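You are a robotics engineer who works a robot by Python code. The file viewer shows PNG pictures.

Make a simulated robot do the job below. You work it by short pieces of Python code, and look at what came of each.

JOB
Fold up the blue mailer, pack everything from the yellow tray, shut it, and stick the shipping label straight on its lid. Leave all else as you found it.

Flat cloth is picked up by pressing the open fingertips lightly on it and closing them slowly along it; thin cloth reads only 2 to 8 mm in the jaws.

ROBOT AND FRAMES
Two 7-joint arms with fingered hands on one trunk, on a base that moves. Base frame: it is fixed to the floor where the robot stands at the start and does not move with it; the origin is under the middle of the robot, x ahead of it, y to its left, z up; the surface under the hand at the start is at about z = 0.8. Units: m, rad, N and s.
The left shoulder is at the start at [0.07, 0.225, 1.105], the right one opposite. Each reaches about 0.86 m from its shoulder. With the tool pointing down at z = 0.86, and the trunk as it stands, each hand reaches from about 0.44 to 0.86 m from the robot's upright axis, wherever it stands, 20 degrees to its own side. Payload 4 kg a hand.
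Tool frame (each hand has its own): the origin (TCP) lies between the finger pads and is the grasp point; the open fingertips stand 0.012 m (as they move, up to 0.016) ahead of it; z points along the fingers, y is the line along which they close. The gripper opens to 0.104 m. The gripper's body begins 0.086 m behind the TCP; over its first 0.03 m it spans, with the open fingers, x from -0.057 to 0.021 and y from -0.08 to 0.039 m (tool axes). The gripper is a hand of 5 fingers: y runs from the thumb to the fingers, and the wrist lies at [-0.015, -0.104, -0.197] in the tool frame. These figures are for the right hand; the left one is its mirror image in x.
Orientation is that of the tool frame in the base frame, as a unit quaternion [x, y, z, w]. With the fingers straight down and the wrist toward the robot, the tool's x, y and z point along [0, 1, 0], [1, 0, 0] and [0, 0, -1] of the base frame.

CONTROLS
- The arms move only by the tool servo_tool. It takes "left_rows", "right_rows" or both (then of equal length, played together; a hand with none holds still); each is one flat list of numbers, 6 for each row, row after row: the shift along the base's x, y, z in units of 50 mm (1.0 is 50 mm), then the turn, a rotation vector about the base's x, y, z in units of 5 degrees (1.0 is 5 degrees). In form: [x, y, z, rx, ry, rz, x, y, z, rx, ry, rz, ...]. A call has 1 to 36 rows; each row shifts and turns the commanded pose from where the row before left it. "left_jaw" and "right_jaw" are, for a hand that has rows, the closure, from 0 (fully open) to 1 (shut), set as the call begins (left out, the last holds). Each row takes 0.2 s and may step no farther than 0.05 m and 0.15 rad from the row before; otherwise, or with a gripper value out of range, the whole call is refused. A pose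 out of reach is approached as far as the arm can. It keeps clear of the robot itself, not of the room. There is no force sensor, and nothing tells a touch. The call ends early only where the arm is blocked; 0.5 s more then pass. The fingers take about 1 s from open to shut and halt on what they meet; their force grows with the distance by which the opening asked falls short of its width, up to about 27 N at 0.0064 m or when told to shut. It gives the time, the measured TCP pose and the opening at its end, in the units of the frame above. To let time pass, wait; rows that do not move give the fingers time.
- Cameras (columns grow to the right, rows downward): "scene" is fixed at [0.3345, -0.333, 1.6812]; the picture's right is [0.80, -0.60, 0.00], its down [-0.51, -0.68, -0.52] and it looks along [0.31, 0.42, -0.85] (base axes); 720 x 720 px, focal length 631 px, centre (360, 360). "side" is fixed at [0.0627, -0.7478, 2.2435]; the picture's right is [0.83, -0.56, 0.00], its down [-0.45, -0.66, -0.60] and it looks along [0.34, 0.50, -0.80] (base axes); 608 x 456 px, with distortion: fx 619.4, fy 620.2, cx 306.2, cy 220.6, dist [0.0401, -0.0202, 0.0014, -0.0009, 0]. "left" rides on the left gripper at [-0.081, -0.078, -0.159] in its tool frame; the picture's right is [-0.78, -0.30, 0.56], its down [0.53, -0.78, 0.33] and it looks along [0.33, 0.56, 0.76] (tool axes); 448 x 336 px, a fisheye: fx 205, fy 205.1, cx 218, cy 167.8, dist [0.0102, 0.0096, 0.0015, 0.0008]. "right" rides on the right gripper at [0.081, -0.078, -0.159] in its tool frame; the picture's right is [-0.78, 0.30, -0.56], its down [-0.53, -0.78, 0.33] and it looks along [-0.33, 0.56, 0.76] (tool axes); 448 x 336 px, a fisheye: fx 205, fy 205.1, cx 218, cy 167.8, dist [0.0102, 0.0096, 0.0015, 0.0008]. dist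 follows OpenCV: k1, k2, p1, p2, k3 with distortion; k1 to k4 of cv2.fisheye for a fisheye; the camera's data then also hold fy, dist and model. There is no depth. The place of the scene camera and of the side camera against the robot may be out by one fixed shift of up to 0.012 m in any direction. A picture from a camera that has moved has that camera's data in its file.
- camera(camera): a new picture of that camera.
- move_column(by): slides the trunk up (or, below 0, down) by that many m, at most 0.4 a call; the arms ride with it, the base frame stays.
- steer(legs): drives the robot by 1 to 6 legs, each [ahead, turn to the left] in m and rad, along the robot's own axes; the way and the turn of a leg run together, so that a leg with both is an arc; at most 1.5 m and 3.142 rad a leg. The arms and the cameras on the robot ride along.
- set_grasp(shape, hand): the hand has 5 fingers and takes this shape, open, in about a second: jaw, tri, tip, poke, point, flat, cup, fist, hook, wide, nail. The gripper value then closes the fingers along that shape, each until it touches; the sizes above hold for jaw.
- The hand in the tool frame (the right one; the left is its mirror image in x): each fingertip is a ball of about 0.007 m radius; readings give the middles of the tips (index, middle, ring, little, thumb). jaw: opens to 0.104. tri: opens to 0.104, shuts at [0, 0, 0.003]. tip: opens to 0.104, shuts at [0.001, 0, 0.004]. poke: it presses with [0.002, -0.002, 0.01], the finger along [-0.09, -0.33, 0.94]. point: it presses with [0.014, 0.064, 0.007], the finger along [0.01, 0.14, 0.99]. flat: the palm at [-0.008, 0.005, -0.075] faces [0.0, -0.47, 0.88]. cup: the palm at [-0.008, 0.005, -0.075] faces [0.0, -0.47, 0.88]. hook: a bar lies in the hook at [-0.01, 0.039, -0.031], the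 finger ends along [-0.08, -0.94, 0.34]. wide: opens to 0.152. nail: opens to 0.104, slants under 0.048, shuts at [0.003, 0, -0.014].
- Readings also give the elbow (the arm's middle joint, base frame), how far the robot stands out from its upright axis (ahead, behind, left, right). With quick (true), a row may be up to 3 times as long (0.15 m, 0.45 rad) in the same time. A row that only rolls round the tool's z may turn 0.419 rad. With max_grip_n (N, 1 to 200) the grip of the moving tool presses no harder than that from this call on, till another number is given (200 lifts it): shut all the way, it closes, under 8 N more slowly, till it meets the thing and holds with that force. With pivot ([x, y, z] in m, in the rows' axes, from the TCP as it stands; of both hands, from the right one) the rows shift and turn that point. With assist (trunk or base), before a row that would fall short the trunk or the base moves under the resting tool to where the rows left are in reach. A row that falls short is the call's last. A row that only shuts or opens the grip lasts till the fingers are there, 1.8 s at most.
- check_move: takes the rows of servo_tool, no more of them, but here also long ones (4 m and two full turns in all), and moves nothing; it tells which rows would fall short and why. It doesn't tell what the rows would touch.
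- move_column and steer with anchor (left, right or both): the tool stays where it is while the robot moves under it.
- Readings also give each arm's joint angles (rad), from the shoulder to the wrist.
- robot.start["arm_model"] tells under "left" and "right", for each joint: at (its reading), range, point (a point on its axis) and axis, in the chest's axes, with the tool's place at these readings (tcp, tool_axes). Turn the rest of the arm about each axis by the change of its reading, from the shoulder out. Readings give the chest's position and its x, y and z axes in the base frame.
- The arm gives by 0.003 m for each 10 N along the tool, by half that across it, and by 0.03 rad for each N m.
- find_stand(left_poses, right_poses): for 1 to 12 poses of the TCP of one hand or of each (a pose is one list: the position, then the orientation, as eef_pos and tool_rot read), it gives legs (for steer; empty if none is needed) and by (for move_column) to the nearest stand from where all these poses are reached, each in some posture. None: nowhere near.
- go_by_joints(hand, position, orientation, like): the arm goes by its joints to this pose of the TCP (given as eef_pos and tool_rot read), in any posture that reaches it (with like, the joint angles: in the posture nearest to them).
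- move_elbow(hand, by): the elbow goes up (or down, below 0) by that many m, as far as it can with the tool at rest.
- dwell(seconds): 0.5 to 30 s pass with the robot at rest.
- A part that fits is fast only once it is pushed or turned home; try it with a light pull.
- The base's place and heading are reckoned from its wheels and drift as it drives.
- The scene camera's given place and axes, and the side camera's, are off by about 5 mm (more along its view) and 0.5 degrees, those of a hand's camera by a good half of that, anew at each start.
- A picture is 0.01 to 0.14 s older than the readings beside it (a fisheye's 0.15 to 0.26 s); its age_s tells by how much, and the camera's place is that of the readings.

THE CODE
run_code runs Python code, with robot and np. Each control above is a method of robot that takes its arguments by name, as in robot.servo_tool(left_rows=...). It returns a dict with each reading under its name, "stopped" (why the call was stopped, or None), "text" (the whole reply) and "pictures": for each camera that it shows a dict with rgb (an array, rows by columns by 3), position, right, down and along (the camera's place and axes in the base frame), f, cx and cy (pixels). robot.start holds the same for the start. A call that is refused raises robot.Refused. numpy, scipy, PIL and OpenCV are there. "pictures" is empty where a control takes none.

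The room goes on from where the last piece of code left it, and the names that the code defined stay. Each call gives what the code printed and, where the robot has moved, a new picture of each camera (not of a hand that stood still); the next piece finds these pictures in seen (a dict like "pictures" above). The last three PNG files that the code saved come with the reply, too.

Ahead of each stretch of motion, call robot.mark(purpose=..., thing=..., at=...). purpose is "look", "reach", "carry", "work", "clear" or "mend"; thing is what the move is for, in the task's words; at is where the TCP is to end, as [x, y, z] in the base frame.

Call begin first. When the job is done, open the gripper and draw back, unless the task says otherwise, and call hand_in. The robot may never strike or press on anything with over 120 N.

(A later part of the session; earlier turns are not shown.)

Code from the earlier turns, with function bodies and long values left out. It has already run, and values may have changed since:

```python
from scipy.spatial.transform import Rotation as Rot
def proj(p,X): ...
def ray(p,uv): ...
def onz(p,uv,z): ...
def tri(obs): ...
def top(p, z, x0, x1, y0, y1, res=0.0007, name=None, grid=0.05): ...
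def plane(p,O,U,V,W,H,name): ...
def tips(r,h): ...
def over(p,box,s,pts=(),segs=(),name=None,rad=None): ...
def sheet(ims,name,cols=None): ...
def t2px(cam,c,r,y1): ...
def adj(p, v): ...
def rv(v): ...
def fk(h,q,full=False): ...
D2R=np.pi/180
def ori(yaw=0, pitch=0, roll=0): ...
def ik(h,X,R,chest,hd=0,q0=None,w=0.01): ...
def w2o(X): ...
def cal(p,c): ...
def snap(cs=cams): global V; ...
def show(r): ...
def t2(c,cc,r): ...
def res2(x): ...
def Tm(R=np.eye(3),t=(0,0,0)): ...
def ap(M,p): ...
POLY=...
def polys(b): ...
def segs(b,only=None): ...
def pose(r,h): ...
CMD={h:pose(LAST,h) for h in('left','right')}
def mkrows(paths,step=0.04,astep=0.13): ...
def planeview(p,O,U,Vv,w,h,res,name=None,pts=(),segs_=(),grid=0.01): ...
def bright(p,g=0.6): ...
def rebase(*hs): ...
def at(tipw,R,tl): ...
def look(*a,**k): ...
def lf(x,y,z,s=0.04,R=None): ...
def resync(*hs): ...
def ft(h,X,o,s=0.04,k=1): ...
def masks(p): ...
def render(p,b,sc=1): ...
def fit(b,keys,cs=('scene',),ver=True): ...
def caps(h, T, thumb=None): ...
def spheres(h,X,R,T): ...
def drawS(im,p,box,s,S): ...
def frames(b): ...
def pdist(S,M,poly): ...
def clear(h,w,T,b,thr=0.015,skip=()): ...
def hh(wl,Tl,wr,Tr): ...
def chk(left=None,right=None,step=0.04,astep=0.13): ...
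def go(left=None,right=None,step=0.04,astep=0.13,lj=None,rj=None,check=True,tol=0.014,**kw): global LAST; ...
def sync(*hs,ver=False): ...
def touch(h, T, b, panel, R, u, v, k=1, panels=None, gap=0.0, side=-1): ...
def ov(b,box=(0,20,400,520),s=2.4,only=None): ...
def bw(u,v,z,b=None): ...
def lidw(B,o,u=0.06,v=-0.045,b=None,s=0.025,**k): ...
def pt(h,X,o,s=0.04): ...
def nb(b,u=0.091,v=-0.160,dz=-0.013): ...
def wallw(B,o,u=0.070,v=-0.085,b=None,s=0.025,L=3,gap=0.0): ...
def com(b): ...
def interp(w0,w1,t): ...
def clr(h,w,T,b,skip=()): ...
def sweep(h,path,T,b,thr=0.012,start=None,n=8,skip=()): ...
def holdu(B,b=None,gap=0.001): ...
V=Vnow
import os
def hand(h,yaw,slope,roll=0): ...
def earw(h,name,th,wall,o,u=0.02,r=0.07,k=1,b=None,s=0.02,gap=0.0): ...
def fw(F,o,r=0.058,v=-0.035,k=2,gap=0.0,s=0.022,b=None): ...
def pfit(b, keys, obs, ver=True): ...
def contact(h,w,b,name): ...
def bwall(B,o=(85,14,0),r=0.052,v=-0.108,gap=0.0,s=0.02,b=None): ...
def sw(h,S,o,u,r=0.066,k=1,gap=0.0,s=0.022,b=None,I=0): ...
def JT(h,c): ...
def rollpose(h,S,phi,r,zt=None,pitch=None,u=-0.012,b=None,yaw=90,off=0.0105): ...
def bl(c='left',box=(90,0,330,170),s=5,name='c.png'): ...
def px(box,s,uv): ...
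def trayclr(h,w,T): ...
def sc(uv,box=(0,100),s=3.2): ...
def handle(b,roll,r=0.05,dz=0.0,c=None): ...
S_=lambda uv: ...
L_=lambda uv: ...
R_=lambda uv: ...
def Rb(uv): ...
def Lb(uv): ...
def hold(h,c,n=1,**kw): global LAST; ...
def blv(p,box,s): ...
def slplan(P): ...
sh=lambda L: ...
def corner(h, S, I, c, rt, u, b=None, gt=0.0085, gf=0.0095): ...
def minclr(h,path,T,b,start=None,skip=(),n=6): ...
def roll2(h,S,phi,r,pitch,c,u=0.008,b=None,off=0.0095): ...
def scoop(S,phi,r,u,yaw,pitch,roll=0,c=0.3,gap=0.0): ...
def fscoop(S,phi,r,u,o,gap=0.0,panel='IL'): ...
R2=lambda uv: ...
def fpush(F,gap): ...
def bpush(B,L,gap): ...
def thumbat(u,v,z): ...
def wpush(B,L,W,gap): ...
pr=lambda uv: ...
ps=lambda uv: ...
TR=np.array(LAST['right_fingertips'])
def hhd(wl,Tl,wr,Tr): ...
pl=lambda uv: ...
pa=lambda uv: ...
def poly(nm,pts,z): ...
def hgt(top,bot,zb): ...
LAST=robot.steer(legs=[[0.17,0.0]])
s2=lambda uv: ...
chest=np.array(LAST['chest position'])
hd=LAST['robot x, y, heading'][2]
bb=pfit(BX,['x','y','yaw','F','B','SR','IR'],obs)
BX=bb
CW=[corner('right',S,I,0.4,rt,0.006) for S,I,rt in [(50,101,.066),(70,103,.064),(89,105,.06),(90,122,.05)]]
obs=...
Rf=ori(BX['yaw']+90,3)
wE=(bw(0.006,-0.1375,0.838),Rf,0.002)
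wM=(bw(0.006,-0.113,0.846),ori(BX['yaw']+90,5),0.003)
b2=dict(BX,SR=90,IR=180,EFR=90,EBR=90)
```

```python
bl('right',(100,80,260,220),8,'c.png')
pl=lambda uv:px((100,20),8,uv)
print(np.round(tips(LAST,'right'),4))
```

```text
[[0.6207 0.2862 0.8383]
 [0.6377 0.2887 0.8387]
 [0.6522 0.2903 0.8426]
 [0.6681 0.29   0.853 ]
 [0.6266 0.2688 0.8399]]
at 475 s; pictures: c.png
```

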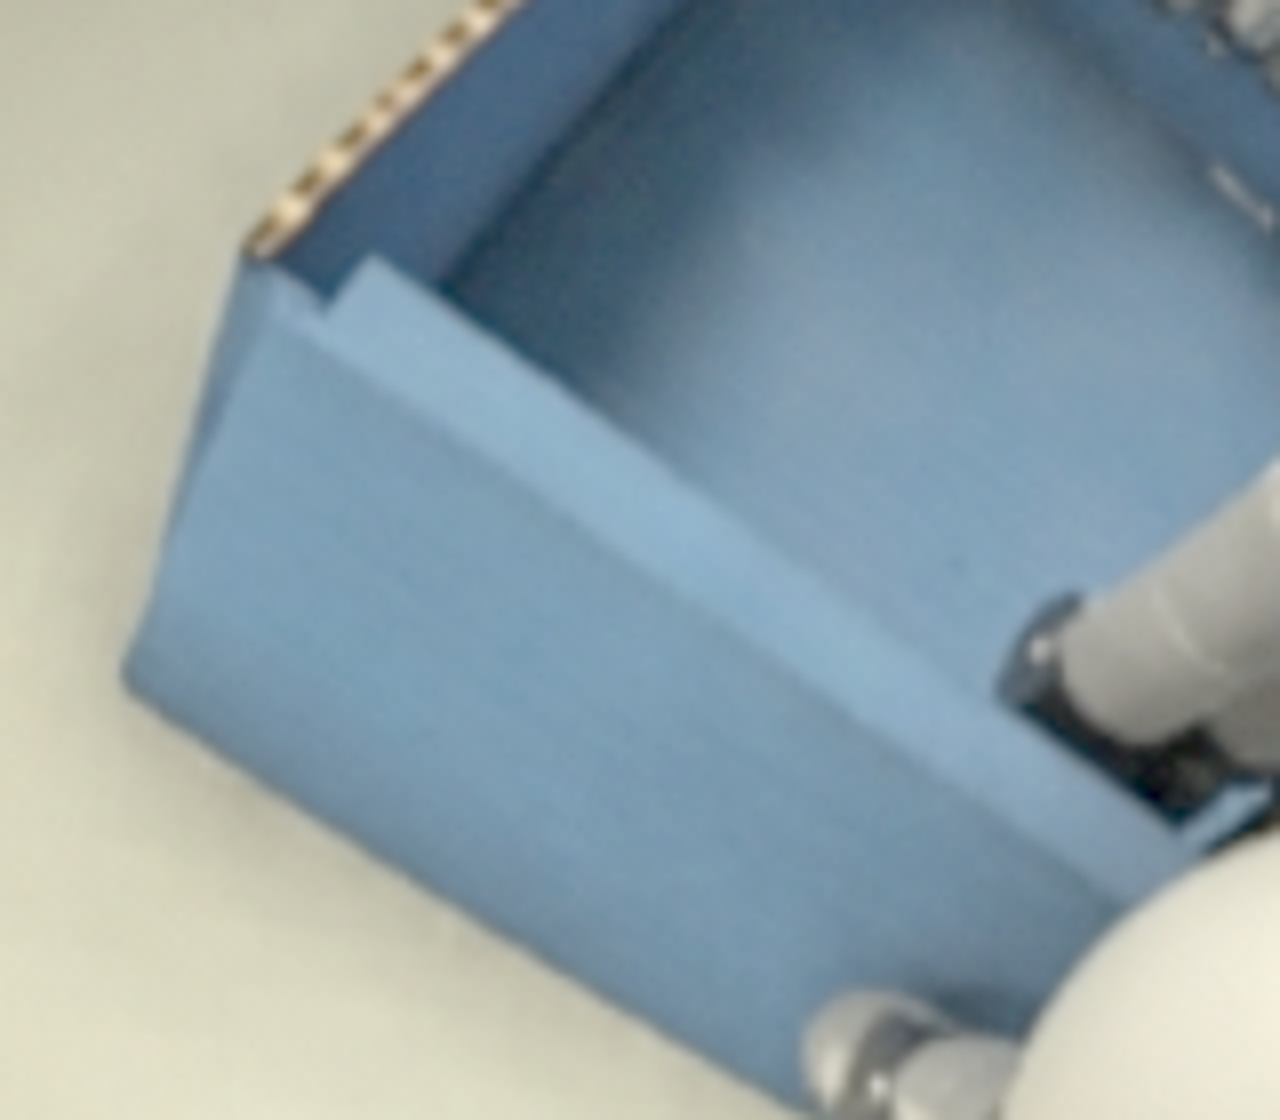

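```python
pr=lambda uv:px((100,80),8,uv)
BX=dict(b2); Fi=np.linalg.inv(frames(BX)['floor'])
X,e=tri([(V['right'],pr((372,255))),(V['left'],pl((730,148)))]); print(np.round(X,4),np.round(ap(Fi,X),4),e)
for uv,z in(((372,255),0.8895),((1180,830),0.8895),((268,322),0.888),((1115,915),0.888),((122,680),0.800),((780,1105),0.800)):
    X=onz(V['right'],pr(uv),z); print(uv,np.round(X,4),np.round(ap(Fi,X),4))
TLs=TR*[-1,1,1]
RpL=ori(BX['yaw']-110,12,11); offs=[RpL@t for t in TLs]; print(np.round(offs,4))
XpL=bw(-0.054,-0.1285,0.890+0.007)-offs[0]
wr=pose(LAST,'right'); TRr=np.array(LAST['right_fingertips'])
Xl,Rl=CMD['left']
pathL=[(Xl+[-0.004,0.002,0.075],Rl,0.04),(np.array([0.575,0.42,0.945]),ori(-98,12,6),0.045),(XpL+[-0.008,0.02,0.025],RpL,0.04),(XpL+[0,0,0.007],RpL,0.02)]
print(XpL)
sweep('left',pathL[:1],JT('left',0.7),BX,thr=0.015); sweep('left',pathL[1:],JT('left',0.85),BX,thr=0.015,start=pathL[0])
w_=pathL[0]
for j,w in enumerate(pathL[1:]+[(XpL-[0,0,0.005],RpL)]):
    print(j,[ (round(hhd(interp(w_,w,t),TLs,wr,TRr)[0]*1e3)) for t in (.25,.5,.75,1)]); w_=w
chk(left=pathL)
q=LAST['left_joint angles']
for w in pathL:
    q,e1,e2,el=ik('left',w[0],w[1],chest,hd,q); print(np.round(q,2),round(e1*1e3,1),np.round(el,2))
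```

```text
[0.5336 0.2828 0.8856] [-0.0874 -0.1211  0.0846] [array([-0.2491, -0.2175]), array([-0.0934,  0.1115])]
(372, 255) [0.5347 0.2794 0.8895] [-0.0866 -0.1245  0.0885]
(1180, 830) [0.6279 0.2857 0.8895] [ 0.0069 -0.1248  0.0885]
(268, 322) [0.5321 0.2681 0.888 ] [-0.0899 -0.1356  0.087 ]
(1115, 915) [0.6248 0.2733 0.888 ] [ 0.0029 -0.1369  0.087 ]
(122, 680) [0.5306 0.2742 0.8   ] [-0.091  -0.1295 -0.001 ]
(780, 1105) [0.6368 0.2792 0.8   ] [ 0.0153 -0.1318 -0.001 ]
[[-0.0062 -0.0036 -0.004 ]
 [ 0.0113 -0.0044 -0.0005]
 [ 0.0247 -0.0096  0.0052]
 [ 0.0259 -0.0464  0.0274]
 [ 0.0017 -0.0009 -0.0005]]
[0.5737 0.2813 0.901 ]
l 0 [0.6   0.541 0.916] EFL:f0 11i@0.4 | EBL:f1 9i@0.4 | SL:th 10o@0.1 | IL:f0 9o@0.6
l 0 [0.575 0.42  0.945] 
l 1 [0.566 0.301 0.926] 
l 2 [0.574 0.281 0.908] SR:f0 12o@1.0 | IR:th 14o@1.0
0 [144, 116, 92, 73]
1 [49, 31, 16, 8]
2 [4, 2, 1, 1]
3 [1, 1, 1, 1]
11 rows: every row is in reach
[ 1.75  1.12 -2.01  1.98 -0.99  0.81  2.11] 0.0 [0.42 0.88 1.19]
[ 1.72  0.92 -1.95  2.1  -1.03  0.57  2.21] 0.0 [0.47 0.83 1.2 ]
[ 1.71  0.53 -1.99  1.99 -1.16  0.38  2.35] 0.0 [0.54 0.73 1.21]
[ 1.67  0.46 -1.99  1.91 -1.17  0.35  2.34] 0.0 [0.55 0.71 1.2 ]
at 475 s; pictures: scene, side
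```

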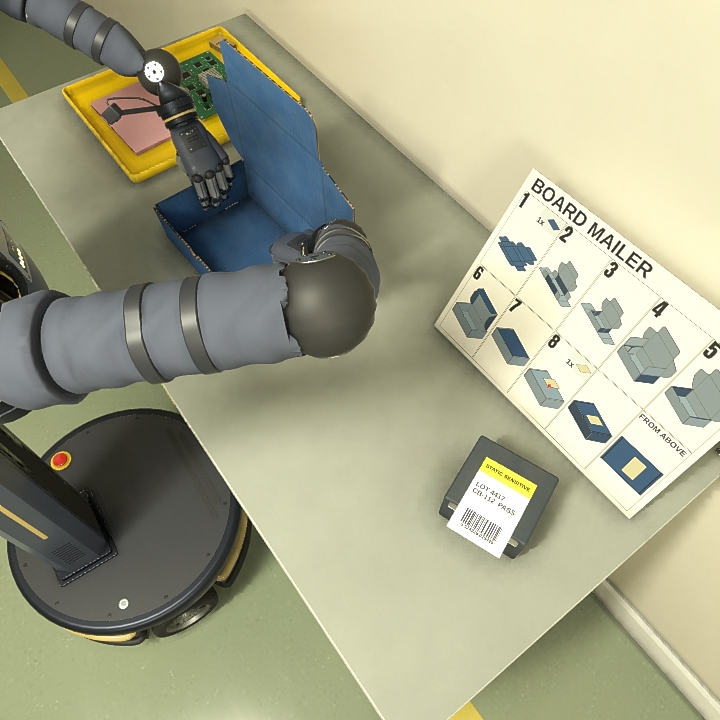

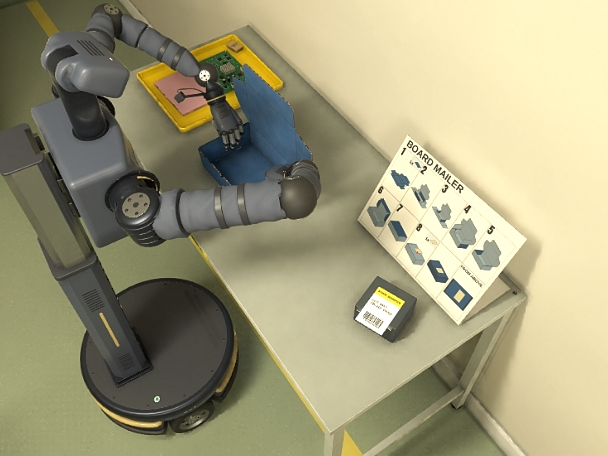

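```python
XpL=bw(-0.061,-0.1285,0.890+0.007)-offs[0]
pathL[2]=(XpL+[-0.008,0.02,0.025],RpL,0.04); pathL[3]=(XpL+[0,0,0.008],RpL,0.02)
robot.mark(purpose='reach',thing='mailer right wall top',at=[float(x) for x in pathL[3][0]])
Xr,Rr=CMD['right']
go(right=[(Xr+[0,0.004,0.002],Rr,0.005)],rj=1.0,max_grip_n=10,check=False)
go(left=[(Xl+[0,0,0.002],Rl,0.002),pathL[0]],lj=0.7)
go(left=pathL[1:],lj=1.0,max_grip_n=200)
print(np.round(tips(LAST,'left'),4)); print(LAST['right_fingertips'],LAST['right_eef_pos'])
look(BX); ov(BX,(80,50,380,350),3.2); bl('right',(100,80,260,220),8,'c.png')
```

```text
right t 475.6 pos [0.6259 0.2787 0.8409] err mm [-2.   1.8  0.9] deg [0.2 0.  0.4] gap 0.0093 q [1.81, 0.534, -2.374, 1.714, -0.436, 0.49, 1.688] el [0.5036, -0.0262, 1.2302]
3 rows: every row is in reach
left t 476.7 pos [0.6028 0.5404 0.9137] err mm [ 3.3 -0.8 -2.1] deg [ 0.5  0.2 -0.2] gap 0.0333 q [1.742, 1.117, -1.997, 1.97, -0.998, 0.829, 2.115] el [0.4179, 0.8775, 1.1919]
9 rows: every row is in reach
STOPPED stopped in row 6 (left hand): the arm was blocked; the commanded pose is now the measured one time_s: 478.2
left_eef_pos: [0.5595, 0.4128, 0.9382]
left_tool_rot: [0.993, -0.09, 0.033, 0.068]
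left_finger_gap: 0.0594
left_shape: jaw
left_fingertips: [[-0.0052, 0.0238, 0.003], [0.0108, 0.0252, 0.004], [0.0269, 0.0288, -0.0003], [0.0429, 0.0294, -0.0107], [-0.026, -0.0461, 0.0018]]
left_joint angles: [1.801, 0.845, -2.025, 2.122, -1.084, 0.571, 2.327]
left_elbow: [0.4874, 0.8145, 1.2187]
right_eef_pos: [0.6412, 0.2494, 0.8394]
right_tool_rot: [-0.034, 0.998, 0.047, 0.004]
right_finger_gap: 0.0162
right_shape: jaw
right_fingertips: [[0.0061, 0.002, 0.0004], [-0.0108, 0.0068, 0.0015], [-0.027, 0.0099, -0.0007], [-0.042, 0.0073, -0.0119], [-0.0075, -0.0284, 0.0027]]
right_joint angles: [1.758, 0.623, -2.328, 1.646, -0.428, 0.579, 1.593]
right_elbow: [0.487, -0.0522, 1.2119]
left joints allow a turn about the tool's z of: [5.934, -0.175]
trunk travel left (down, up): [-0.669, 0.271]
robot x, y, heading: [0.1648, 0.3749, -0.047]
stands out: [0.557, 0.27, 0.535, 0.486]
chest position: [0.1629, 0.3735, 1.1724]
chest axes: [[0.9988, -0.0485, 0.0016], [0.0485, 0.9988, -0.0009], [-0.0016, 0.001, 1.0]]
stopped in row 6 (left hand): the arm was blocked; the commanded pose is now the measured one
Traceback (most recent call last):
  File "code198", line 8, in <module>
    go(left=pathL[1:],lj=1.0,max_grip_n=200)
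    ~~^^^^^^^^^^^^^^^^^^^^^^^^^^^^^^^^^^^^^^
  File "code37", line 17, in go
    print('STOPPED',bad,r['text']); resync(*paths); raise RuntimeError('stopped')
                                                    ^^^^^^^^^^^^^^^^^^^^^^^^^^^^^
RuntimeError: stopped
at 478 s; pictures: scene, right, left, side
```

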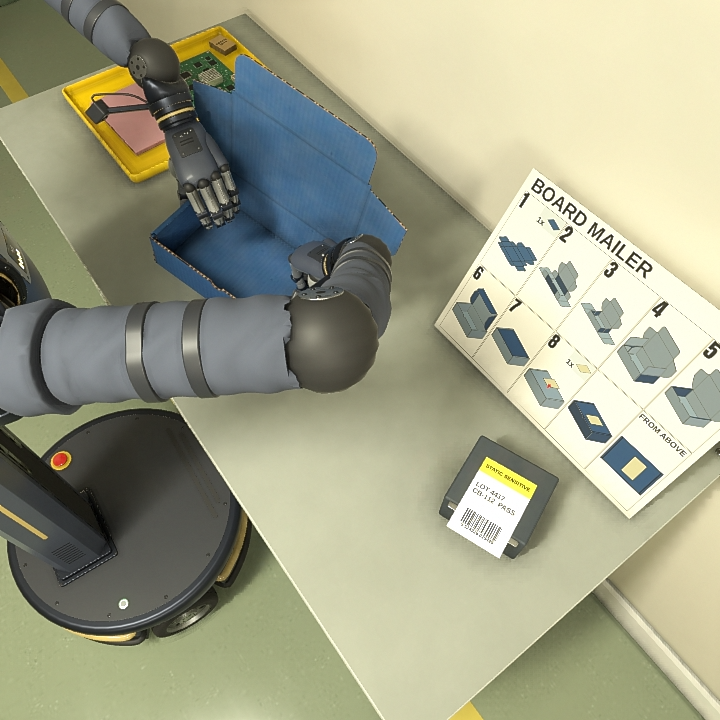

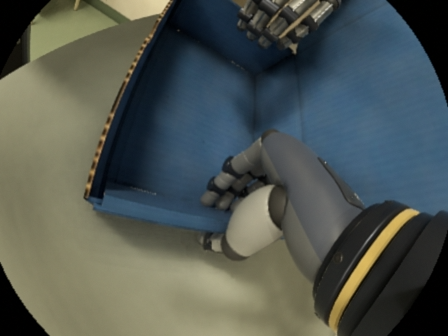

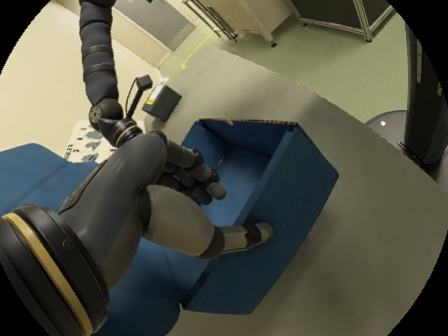

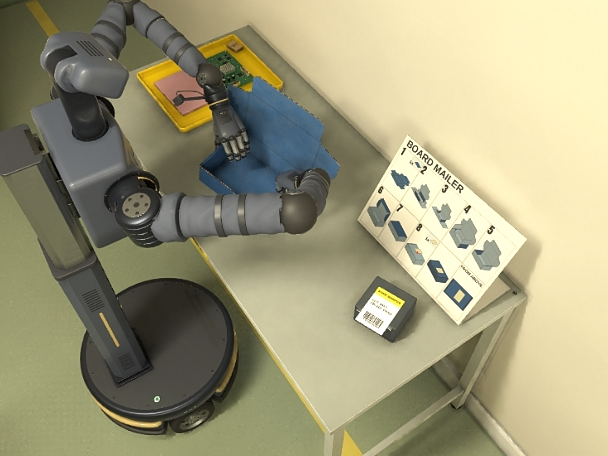

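```python
look(BX); ov(BX,(100,40,420,360),3); bl('left',(120,80,360,330),4,'c.png')
print(np.round(tips(LAST,'left'),4)); print(np.round(tips(LAST,'right'),4)); print(CMD['left'][0],CMD['right'][0])
```

```text
[[0.5502 0.3901 0.9379]
 [0.5657 0.3858 0.9383]
 [0.5806 0.3801 0.9443]
 [0.5957 0.3782 0.9559]
 [0.5425 0.462  0.9284]]
[[0.635  0.251  0.8391]
 [0.6515 0.257  0.8387]
 [0.6675 0.261  0.8413]
 [0.6825 0.2584 0.8524]
 [0.6506 0.222  0.8341]]
[0.5648 0.4054 0.9374] [0.6279 0.2769 0.84  ]
at 478 s; pictures: a.png, b.png, c.png
```

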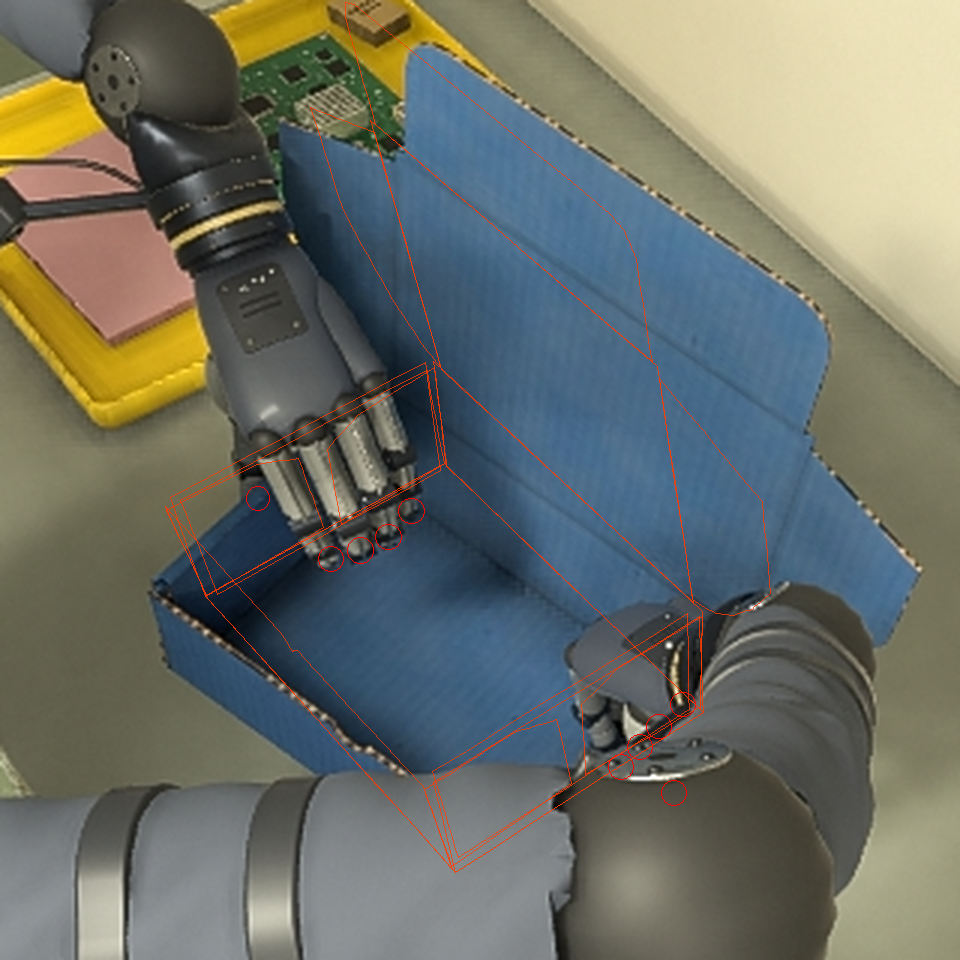

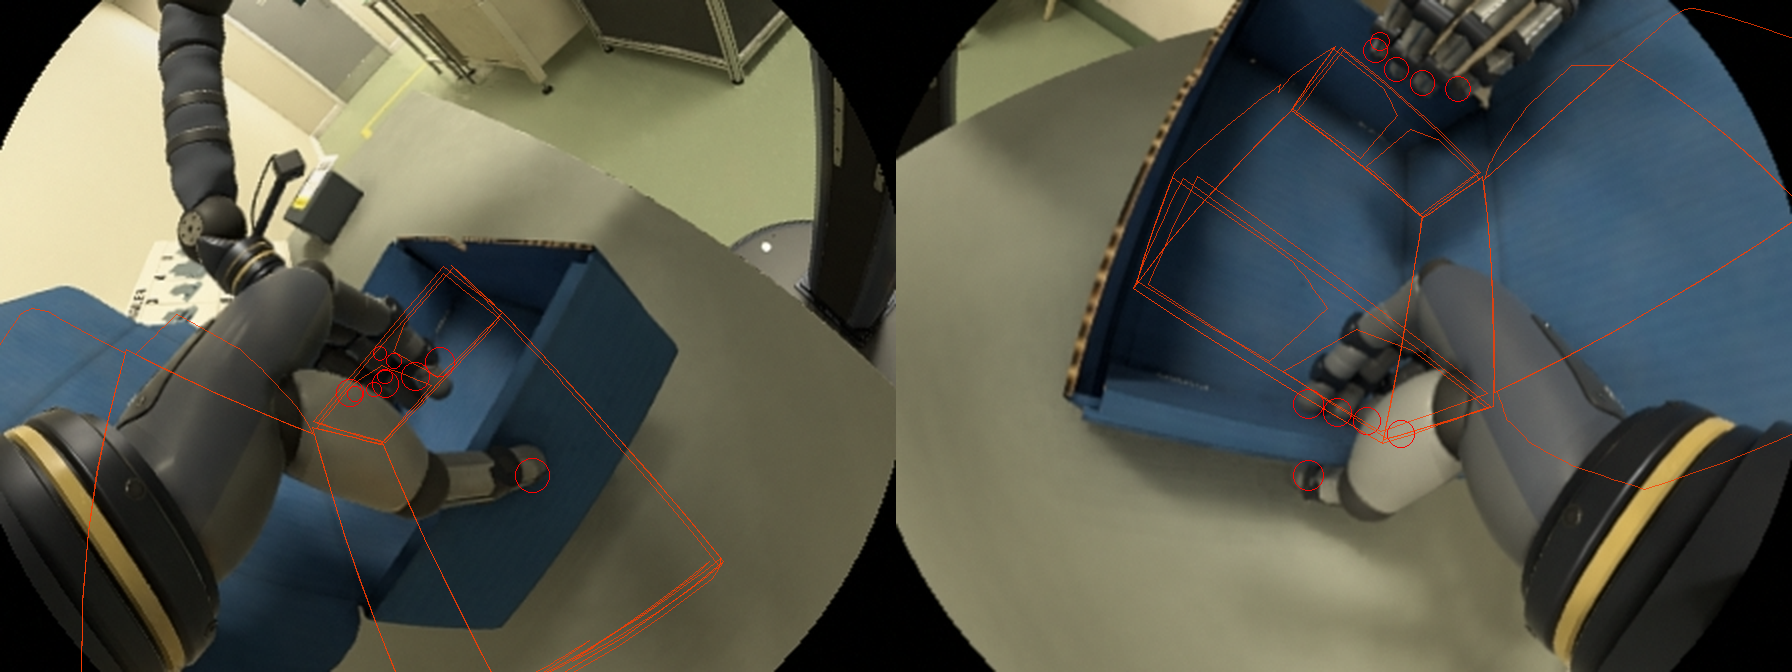

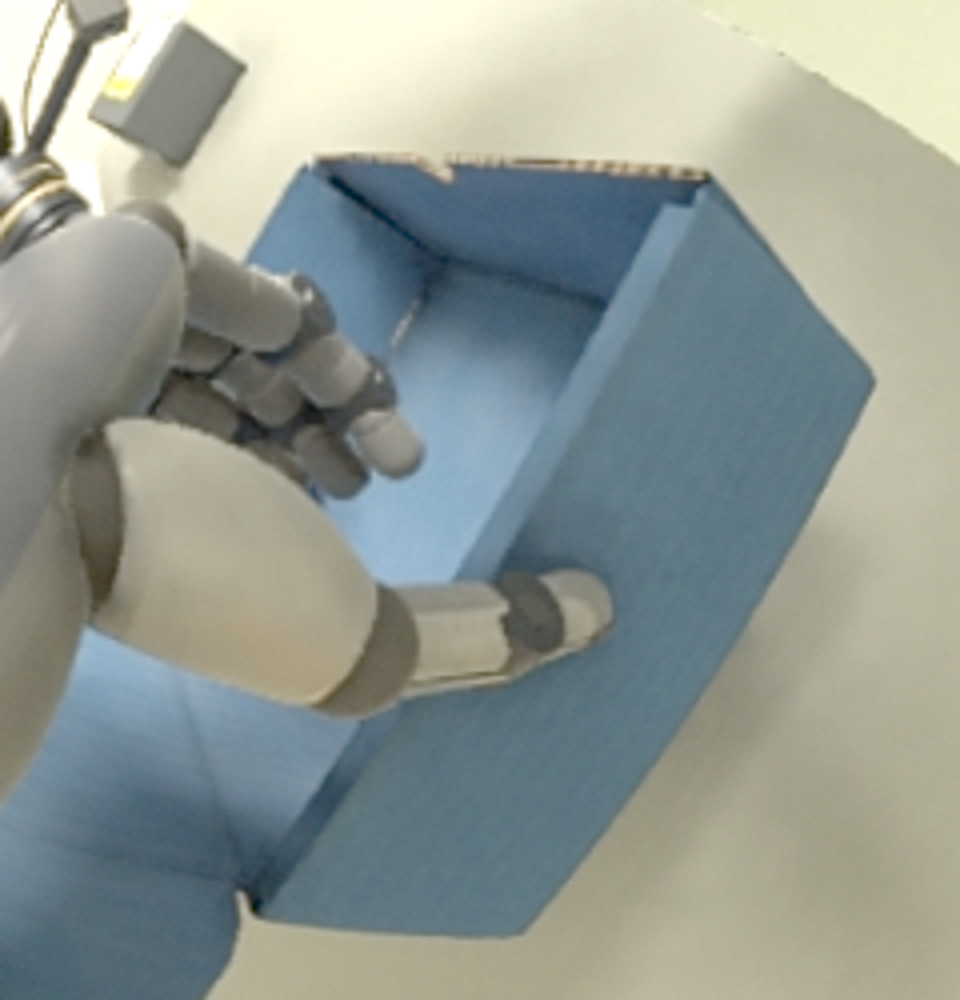

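```python
_frames_old=frames
def frames(b):
    G=_frames_old(b); rx=b.get('rx',0); ry=b.get('ry',0)
    if rx or ry:
        M=G['floor']; M2=M@Tm(rv([rx*D2R,ry*D2R,0]))@np.linalg.inv(M); G={k:M2@v for k,v in G.items()}
    return G
pl=lambda uv:px((120,80),4,uv); s3=lambda uv:px((100,40),3,uv)
obs=[('left','F',(-0.082,0.1315),pl((710,180))),('left','F',(-0.082,-0.1315),pl((315,160))),('left','floor',(-0.0896,0.1345),pl((875,382))),('left','floor',(0.0896,0.1345),pl((525,935))),('left','SL',(0.0896,0.0845),pl((258,915))),
('scene','F',(-0.082,0.1315),s3((152,590))),('scene','floor',(-0.0896,0.1345),s3((165,665))),('scene','WR',(0.143,-0.075),s3((920,572))),('scene','L',(0.1764,-0.123),s3((808,437))),('scene','L',(0.1764,0.123),s3((392,153))),('scene','WL',(0.143,0.075),s3((281,122))),
('right','F',(-0.082,-0.1315),Rb((1066,396))),('right','floor',(0.088,0.127),Rb((1405,148)))]
bt=pfit(dict(BX,rx=12,ry=1,yaw=20,x=0.6,y=0.36,z=0.83),['x','y','z','yaw','rx','ry','F','B','L'],obs)
ov(bt,(100,40,420,360),3)
G=frames(bt); Fi=np.linalg.inv(G['floor'])
print('corners',np.round([ap(G['floor'],(*p,0)) for p in POLY['floor']],4))
print('L tips',np.round([ap(Fi,t) for t in tips(LAST,'left')],4)); print('R tips',np.round([ap(Fi,t) for t in tips(LAST,'right')],4))
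```

```text
{'x': 0.5866, 'y': 0.3492, 'z': 0.8365, 'yaw': 20.601, 'rx': 13.6343, 'ry': 0.5669, 'F': 88.2204, 'B': 79.203, 'L': 17.3708} [ 1.9  0.3 -1.4 -1.8  2.9 -1.9  0.4  0.1  0.6  0.7  0.1 -1.7 -0.3 -0.3  1.8 -0.7  0.8  1.9  0.2  0.2 -1.8 -1.1 -0.3  1.4  3.8  3.7]
corners [[0.5487 0.1952 0.8057]
 [0.7163 0.2584 0.804 ]
 [0.6246 0.5032 0.8674]
 [0.457  0.44   0.8691]]
L tips [[-0.0207  0.0735  0.0863]
 [-0.0077  0.0644  0.0891]
 [ 0.0042  0.0556  0.0975]
 [ 0.0175  0.0514  0.1105]
 [-0.0024  0.1393  0.0608]]
R tips [[ 0.0105 -0.1052  0.0283]
 [ 0.0281 -0.1055  0.0281]
 [ 0.0444 -0.1067  0.0313]
 [ 0.0575 -0.1116  0.044 ]
 [ 0.015  -0.1382  0.0312]]
at 478 s; pictures: a.png, b.png
```

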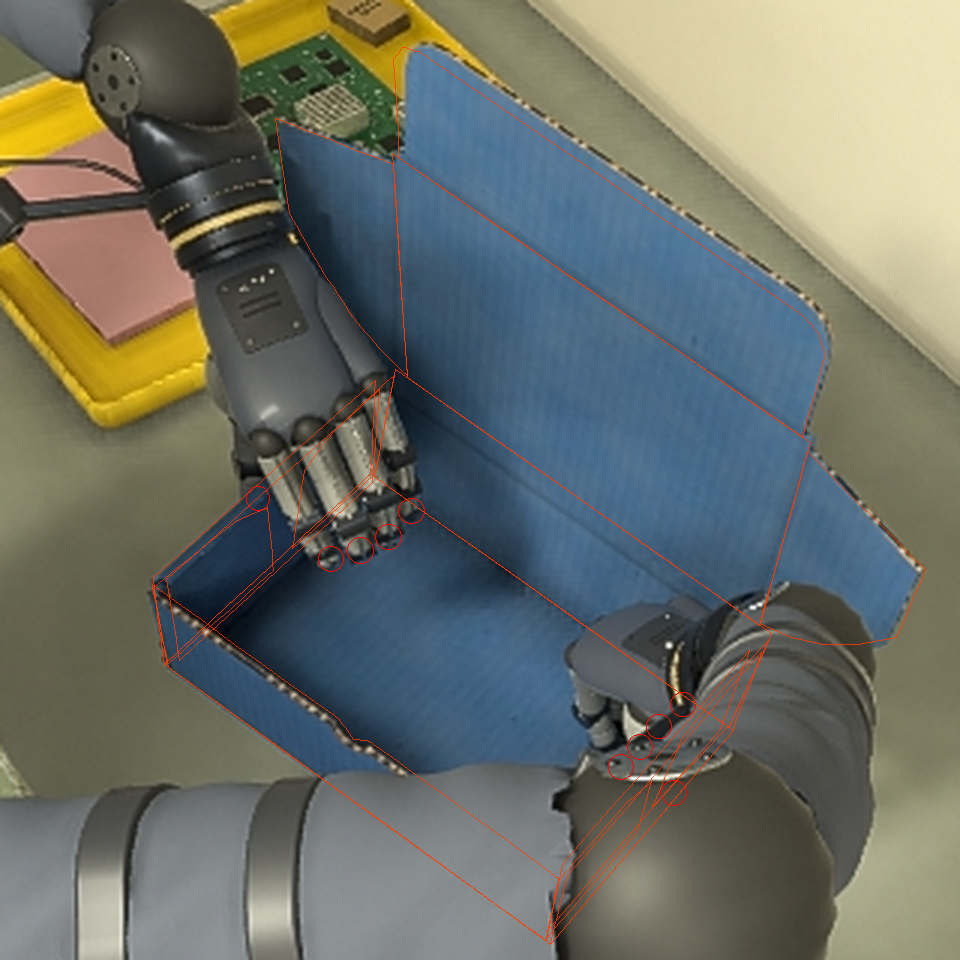

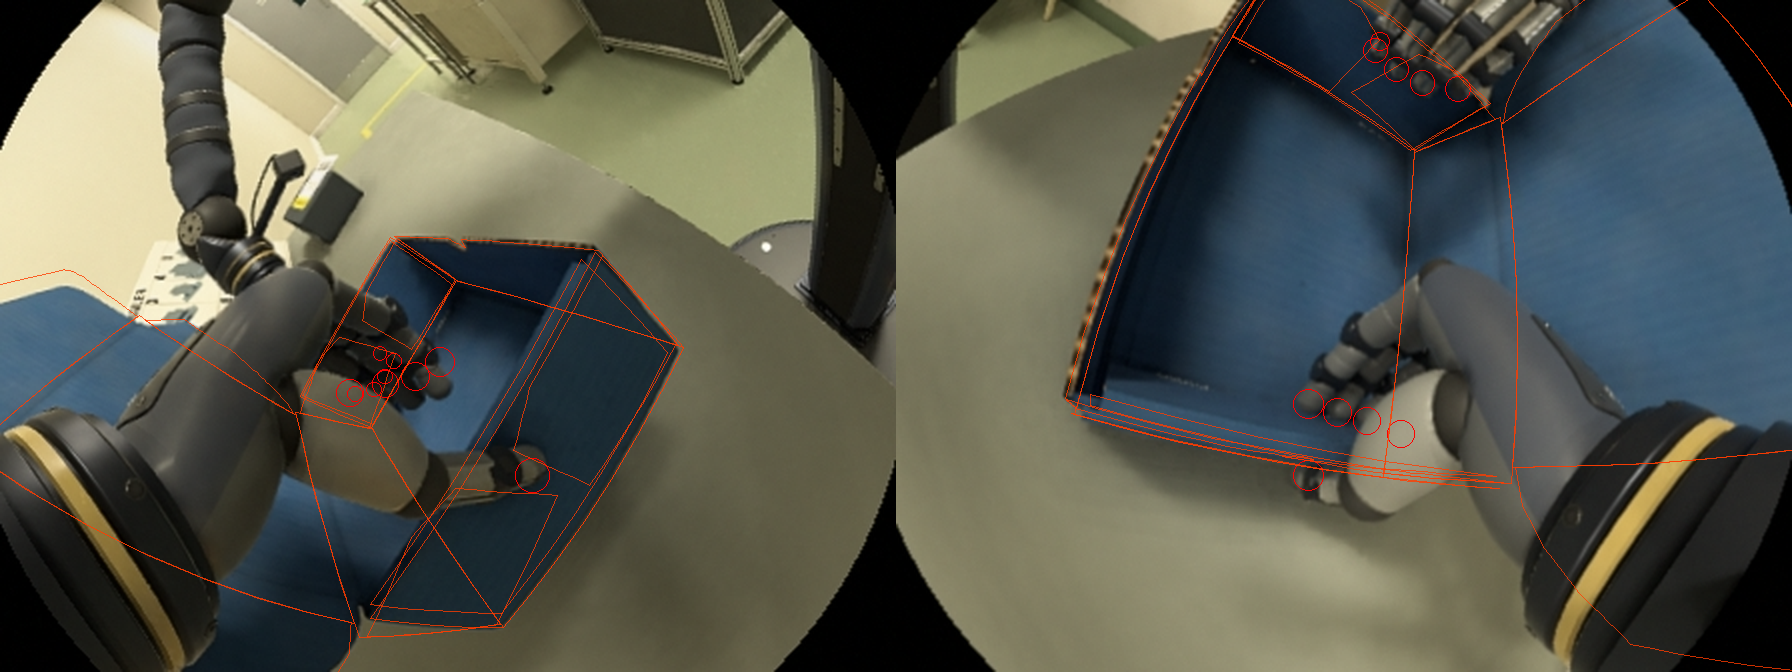

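```python
old=CMD['right']
t=robot.check_move(left_rows=[0]*6,right_rows=[0]*6)['text']; print(t)
sync('right','left'); print(old[0],CMD['right'][0],pose(LAST,'right')[0]); print(CMD['left'][0],pose(LAST,'left')[0])
print(np.round(Rot.from_matrix(pose(LAST,'right')[1]@old[1].T).as_rotvec()/D2R,1))
for c in('left','right'): print(c,V[c]['position'], seen[c]['position'] if c in seen else None)
```

```text
every row is in reach
left fingertips at the last pose, as now bent (base frame): [[0.555, 0.383, 0.937], [0.571, 0.378, 0.938], [0.586, 0.373, 0.944], [0.601, 0.371, 0.956], [0.548, 0.454, 0.926]]
right fingertips at the last pose, as now bent (base frame): [[0.631, 0.26, 0.838], [0.647, 0.266, 0.837], [0.663, 0.27, 0.84], [0.678, 0.268, 0.852], [0.646, 0.23, 0.834]]
[0.6279 0.2769 0.84  ] [0.6368 0.2582 0.8386] [0.6412 0.2494 0.8394]
[0.5648 0.4054 0.9374] [0.5595 0.4128 0.9382]
[ 2.4 -0.5 -0.1]
left [0.4891 0.5232 1.0753] [0.4885 0.5257 1.0789]
right [0.5684 0.1533 0.9936] [0.5645 0.1526 0.9906]
at 478 s; pictures: scene, side
```

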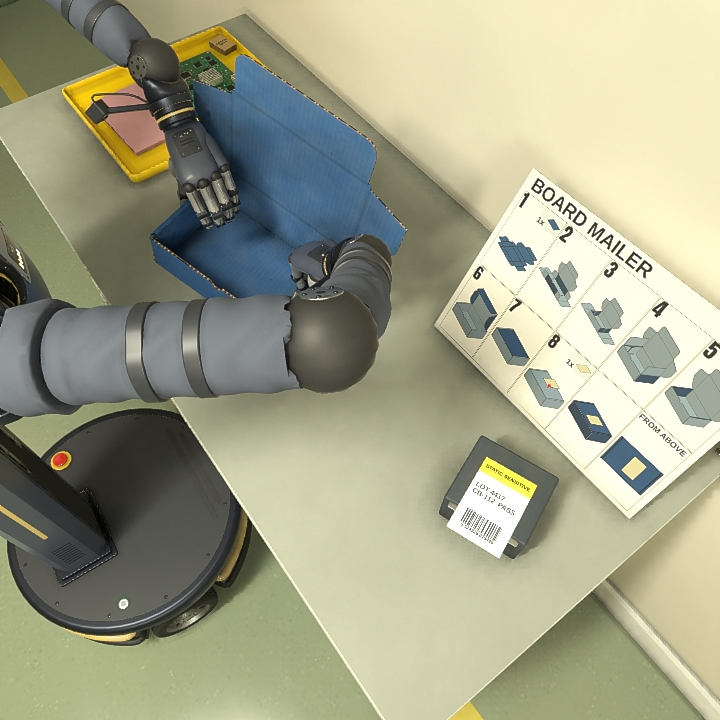

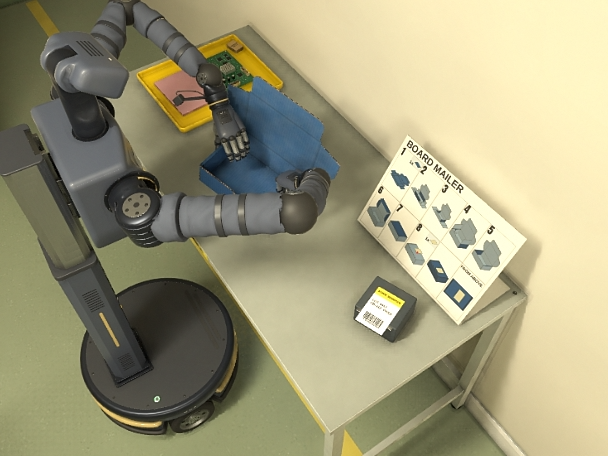

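```python
rebase('right'); sync('right')
robot.mark(purpose='mend',thing='mailer (set back down flat)',at=[0.587,0.505,0.864])
pathL=[(np.array([0.574,0.452,0.897]),ori(-92,7,2),0.014),(np.array([0.587,0.505,0.864]),ori(-85,4),0.012)]
go(left=pathL,lj=0.65,tol=0.02)
print(LAST['left_fingertips'],LAST['right_fingertips'],LAST['right_eef_pos'])
bb=dict(BX,x=0.607,y=0.386,yaw=8)
look(bb); ov(bb,(100,40,420,360),3); os.remove('c.png')
```

```text
11 rows: every row is in reach
left t 481.6 pos [0.5875 0.5054 0.8639] err mm [ 0.5  0.4 -0.1] deg [-1.2 -0.9 -0.3] gap 0.0355 q [1.695, 1.059, -2.14, 2.053, -1.157, 0.513, 2.286] el [0.4336, 0.8614, 1.1836]
[[-0.0058, 0.0242, 0.0037], [0.0112, 0.0253, 0.0033], [0.027, 0.0267, 0.001], [0.0423, 0.0269, -0.012], [-0.0004, -0.0261, 0.003]] [[0.005, 0.0045, 0.0037], [-0.0111, 0.0068, 0.0036], [-0.027, 0.0099, -0.0007], [-0.0422, 0.0072, -0.0123], [-0.0041, -0.0159, 0.0035]] [0.6372, 0.2587, 0.8395]
at 482 s; pictures: scene, right, left, side, a.png, b.png
```

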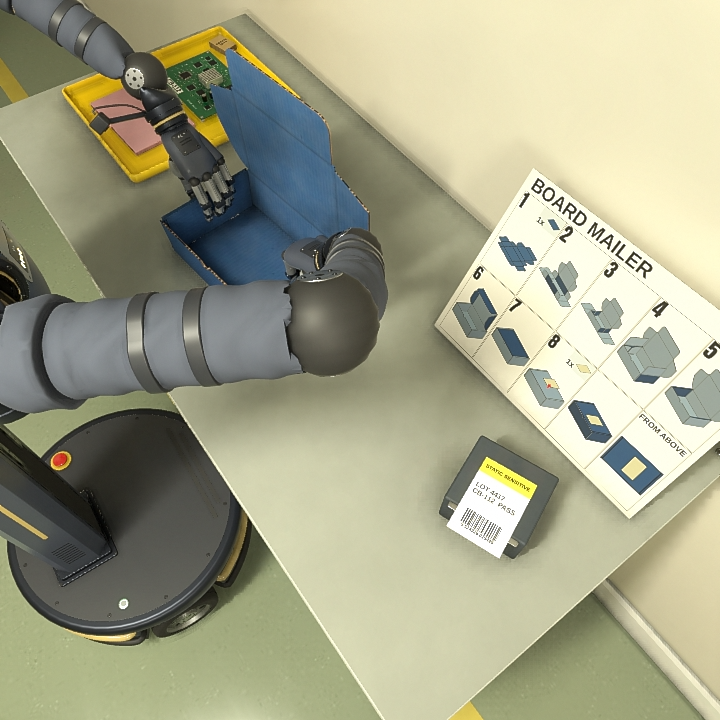

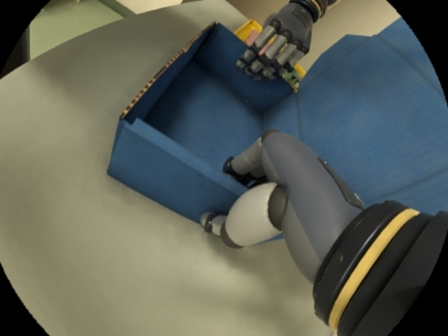

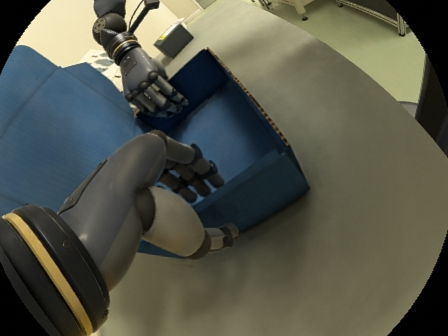

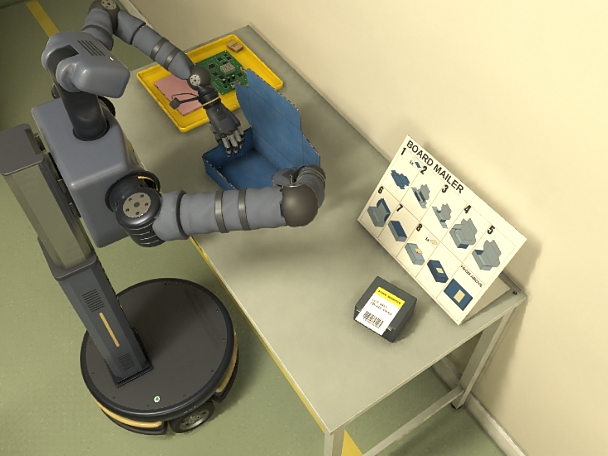

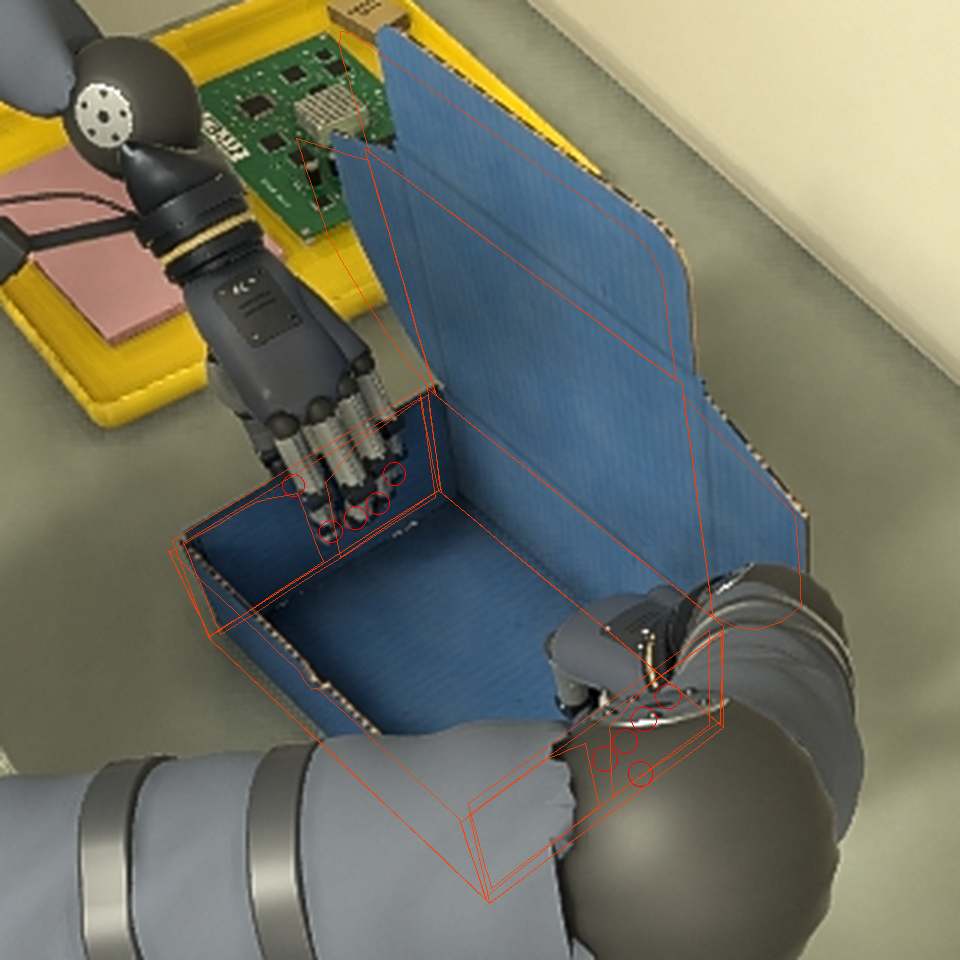

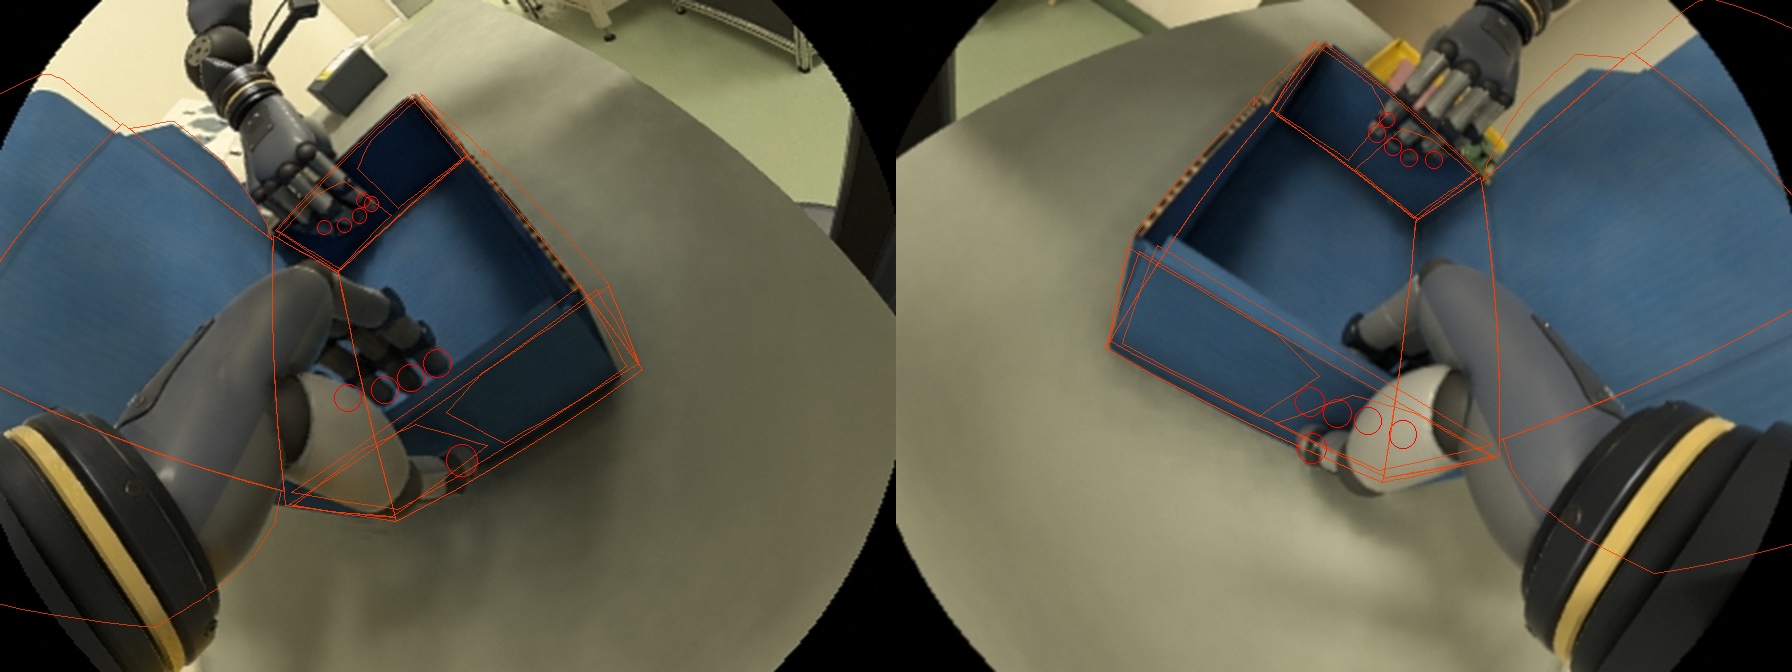

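```python
obs=[('left','F',(-0.082,0.1315),Lb((580,292))),('left','F',(-0.082,-0.1315),Lb((417,96))),('left','floor',(-0.0896,0.1345),Lb((619,377))),('left','floor',(0.0896,0.1345),Lb((385,516))),
('scene','F',(-0.082,0.1315),s3((181,543))),('scene','floor',(-0.0896,0.1345),s3((218,628))),('scene','WR',(0.143,-0.075),s3((808,514))),('scene','L',(0.1764,-0.123),s3((700,378))),('scene','L',(0.1764,0.123),s3((392,145))),('scene','WL',(0.143,0.075),s3((333,135))),('scene','floor',(0.088,0.127),s3((455,500))),
('right','F',(-0.082,-0.1315),Rb((1138,234))),('right','floor',(-0.0896,-0.1345),Rb((1111,346))),('right','F',(-0.082,0.1315),Rb((1325,43))),('scene','B',(0.0833,0.1315),s3((443,385)))]
bt=pfit(dict(bb,rx=0.1,ry=0.1),['x','y','z','yaw','rx','ry','F','B','L'],obs)
bb=pfit(bb,['x','y','yaw','F','B','L'],obs)
ov(bb,(100,40,420,360),3)
G=frames(bb); Fi=np.linalg.inv(G['floor'])
print('L tips',np.round([ap(Fi,t) for t in tips(LAST,'left')],4)); print('R tips',np.round([ap(Fi,t) for t in tips(LAST,'right')],4))
bl('left',(120,40,260,170),8,'c.png')
```

```text
{'x': 0.6135, 'y': 0.3829, 'z': 0.8028, 'yaw': 6.2458, 'rx': -0.4986, 'ry': 1.6962, 'F': 84.4767, 'B': 88.8076, 'L': 5.5242} [ 1.5  0.4 -1.3 -3.   2.6 -0.   0.3  0.9 -0.  -2.   1.3 -0.7  0.4 -0.   0.3  0.7  0.6 -0.9 -2.2 -0.7  2.5 -0.8 -0.4  0.8 -0.6  1.1  1.6  0.7  1.1  1.3]
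{'x': 0.6128, 'y': 0.384, 'yaw': 6.14, 'F': 86.5015, 'B': 87.1025, 'L': 5.4964} [ 3.3  3.2  1.  -0.8  4.1  1.7 -0.4  1.4  0.3 -0.9  1.1  0.2  0.4  1.   0.5  1.5  0.8 -1.5 -2.2 -1.8  1.9 -1.7 -2.3  4.7 -1.4  1.6  0.6  2.1  0.7  0.4]
L tips [[-0.0185  0.0991  0.0614]
 [-0.0016  0.0976  0.0621]
 [ 0.0142  0.0961  0.0648]
 [ 0.0293  0.0967  0.0779]
 [-0.0118  0.1491  0.0575]]
R tips [[ 0.0061 -0.1223  0.0351]
 [ 0.0223 -0.1206  0.0355]
 [ 0.0382 -0.1184  0.0401]
 [ 0.0532 -0.1225  0.0516]
 [ 0.0144 -0.143   0.0339]]
at 482 s; pictures: a.png, b.png, c.png
```

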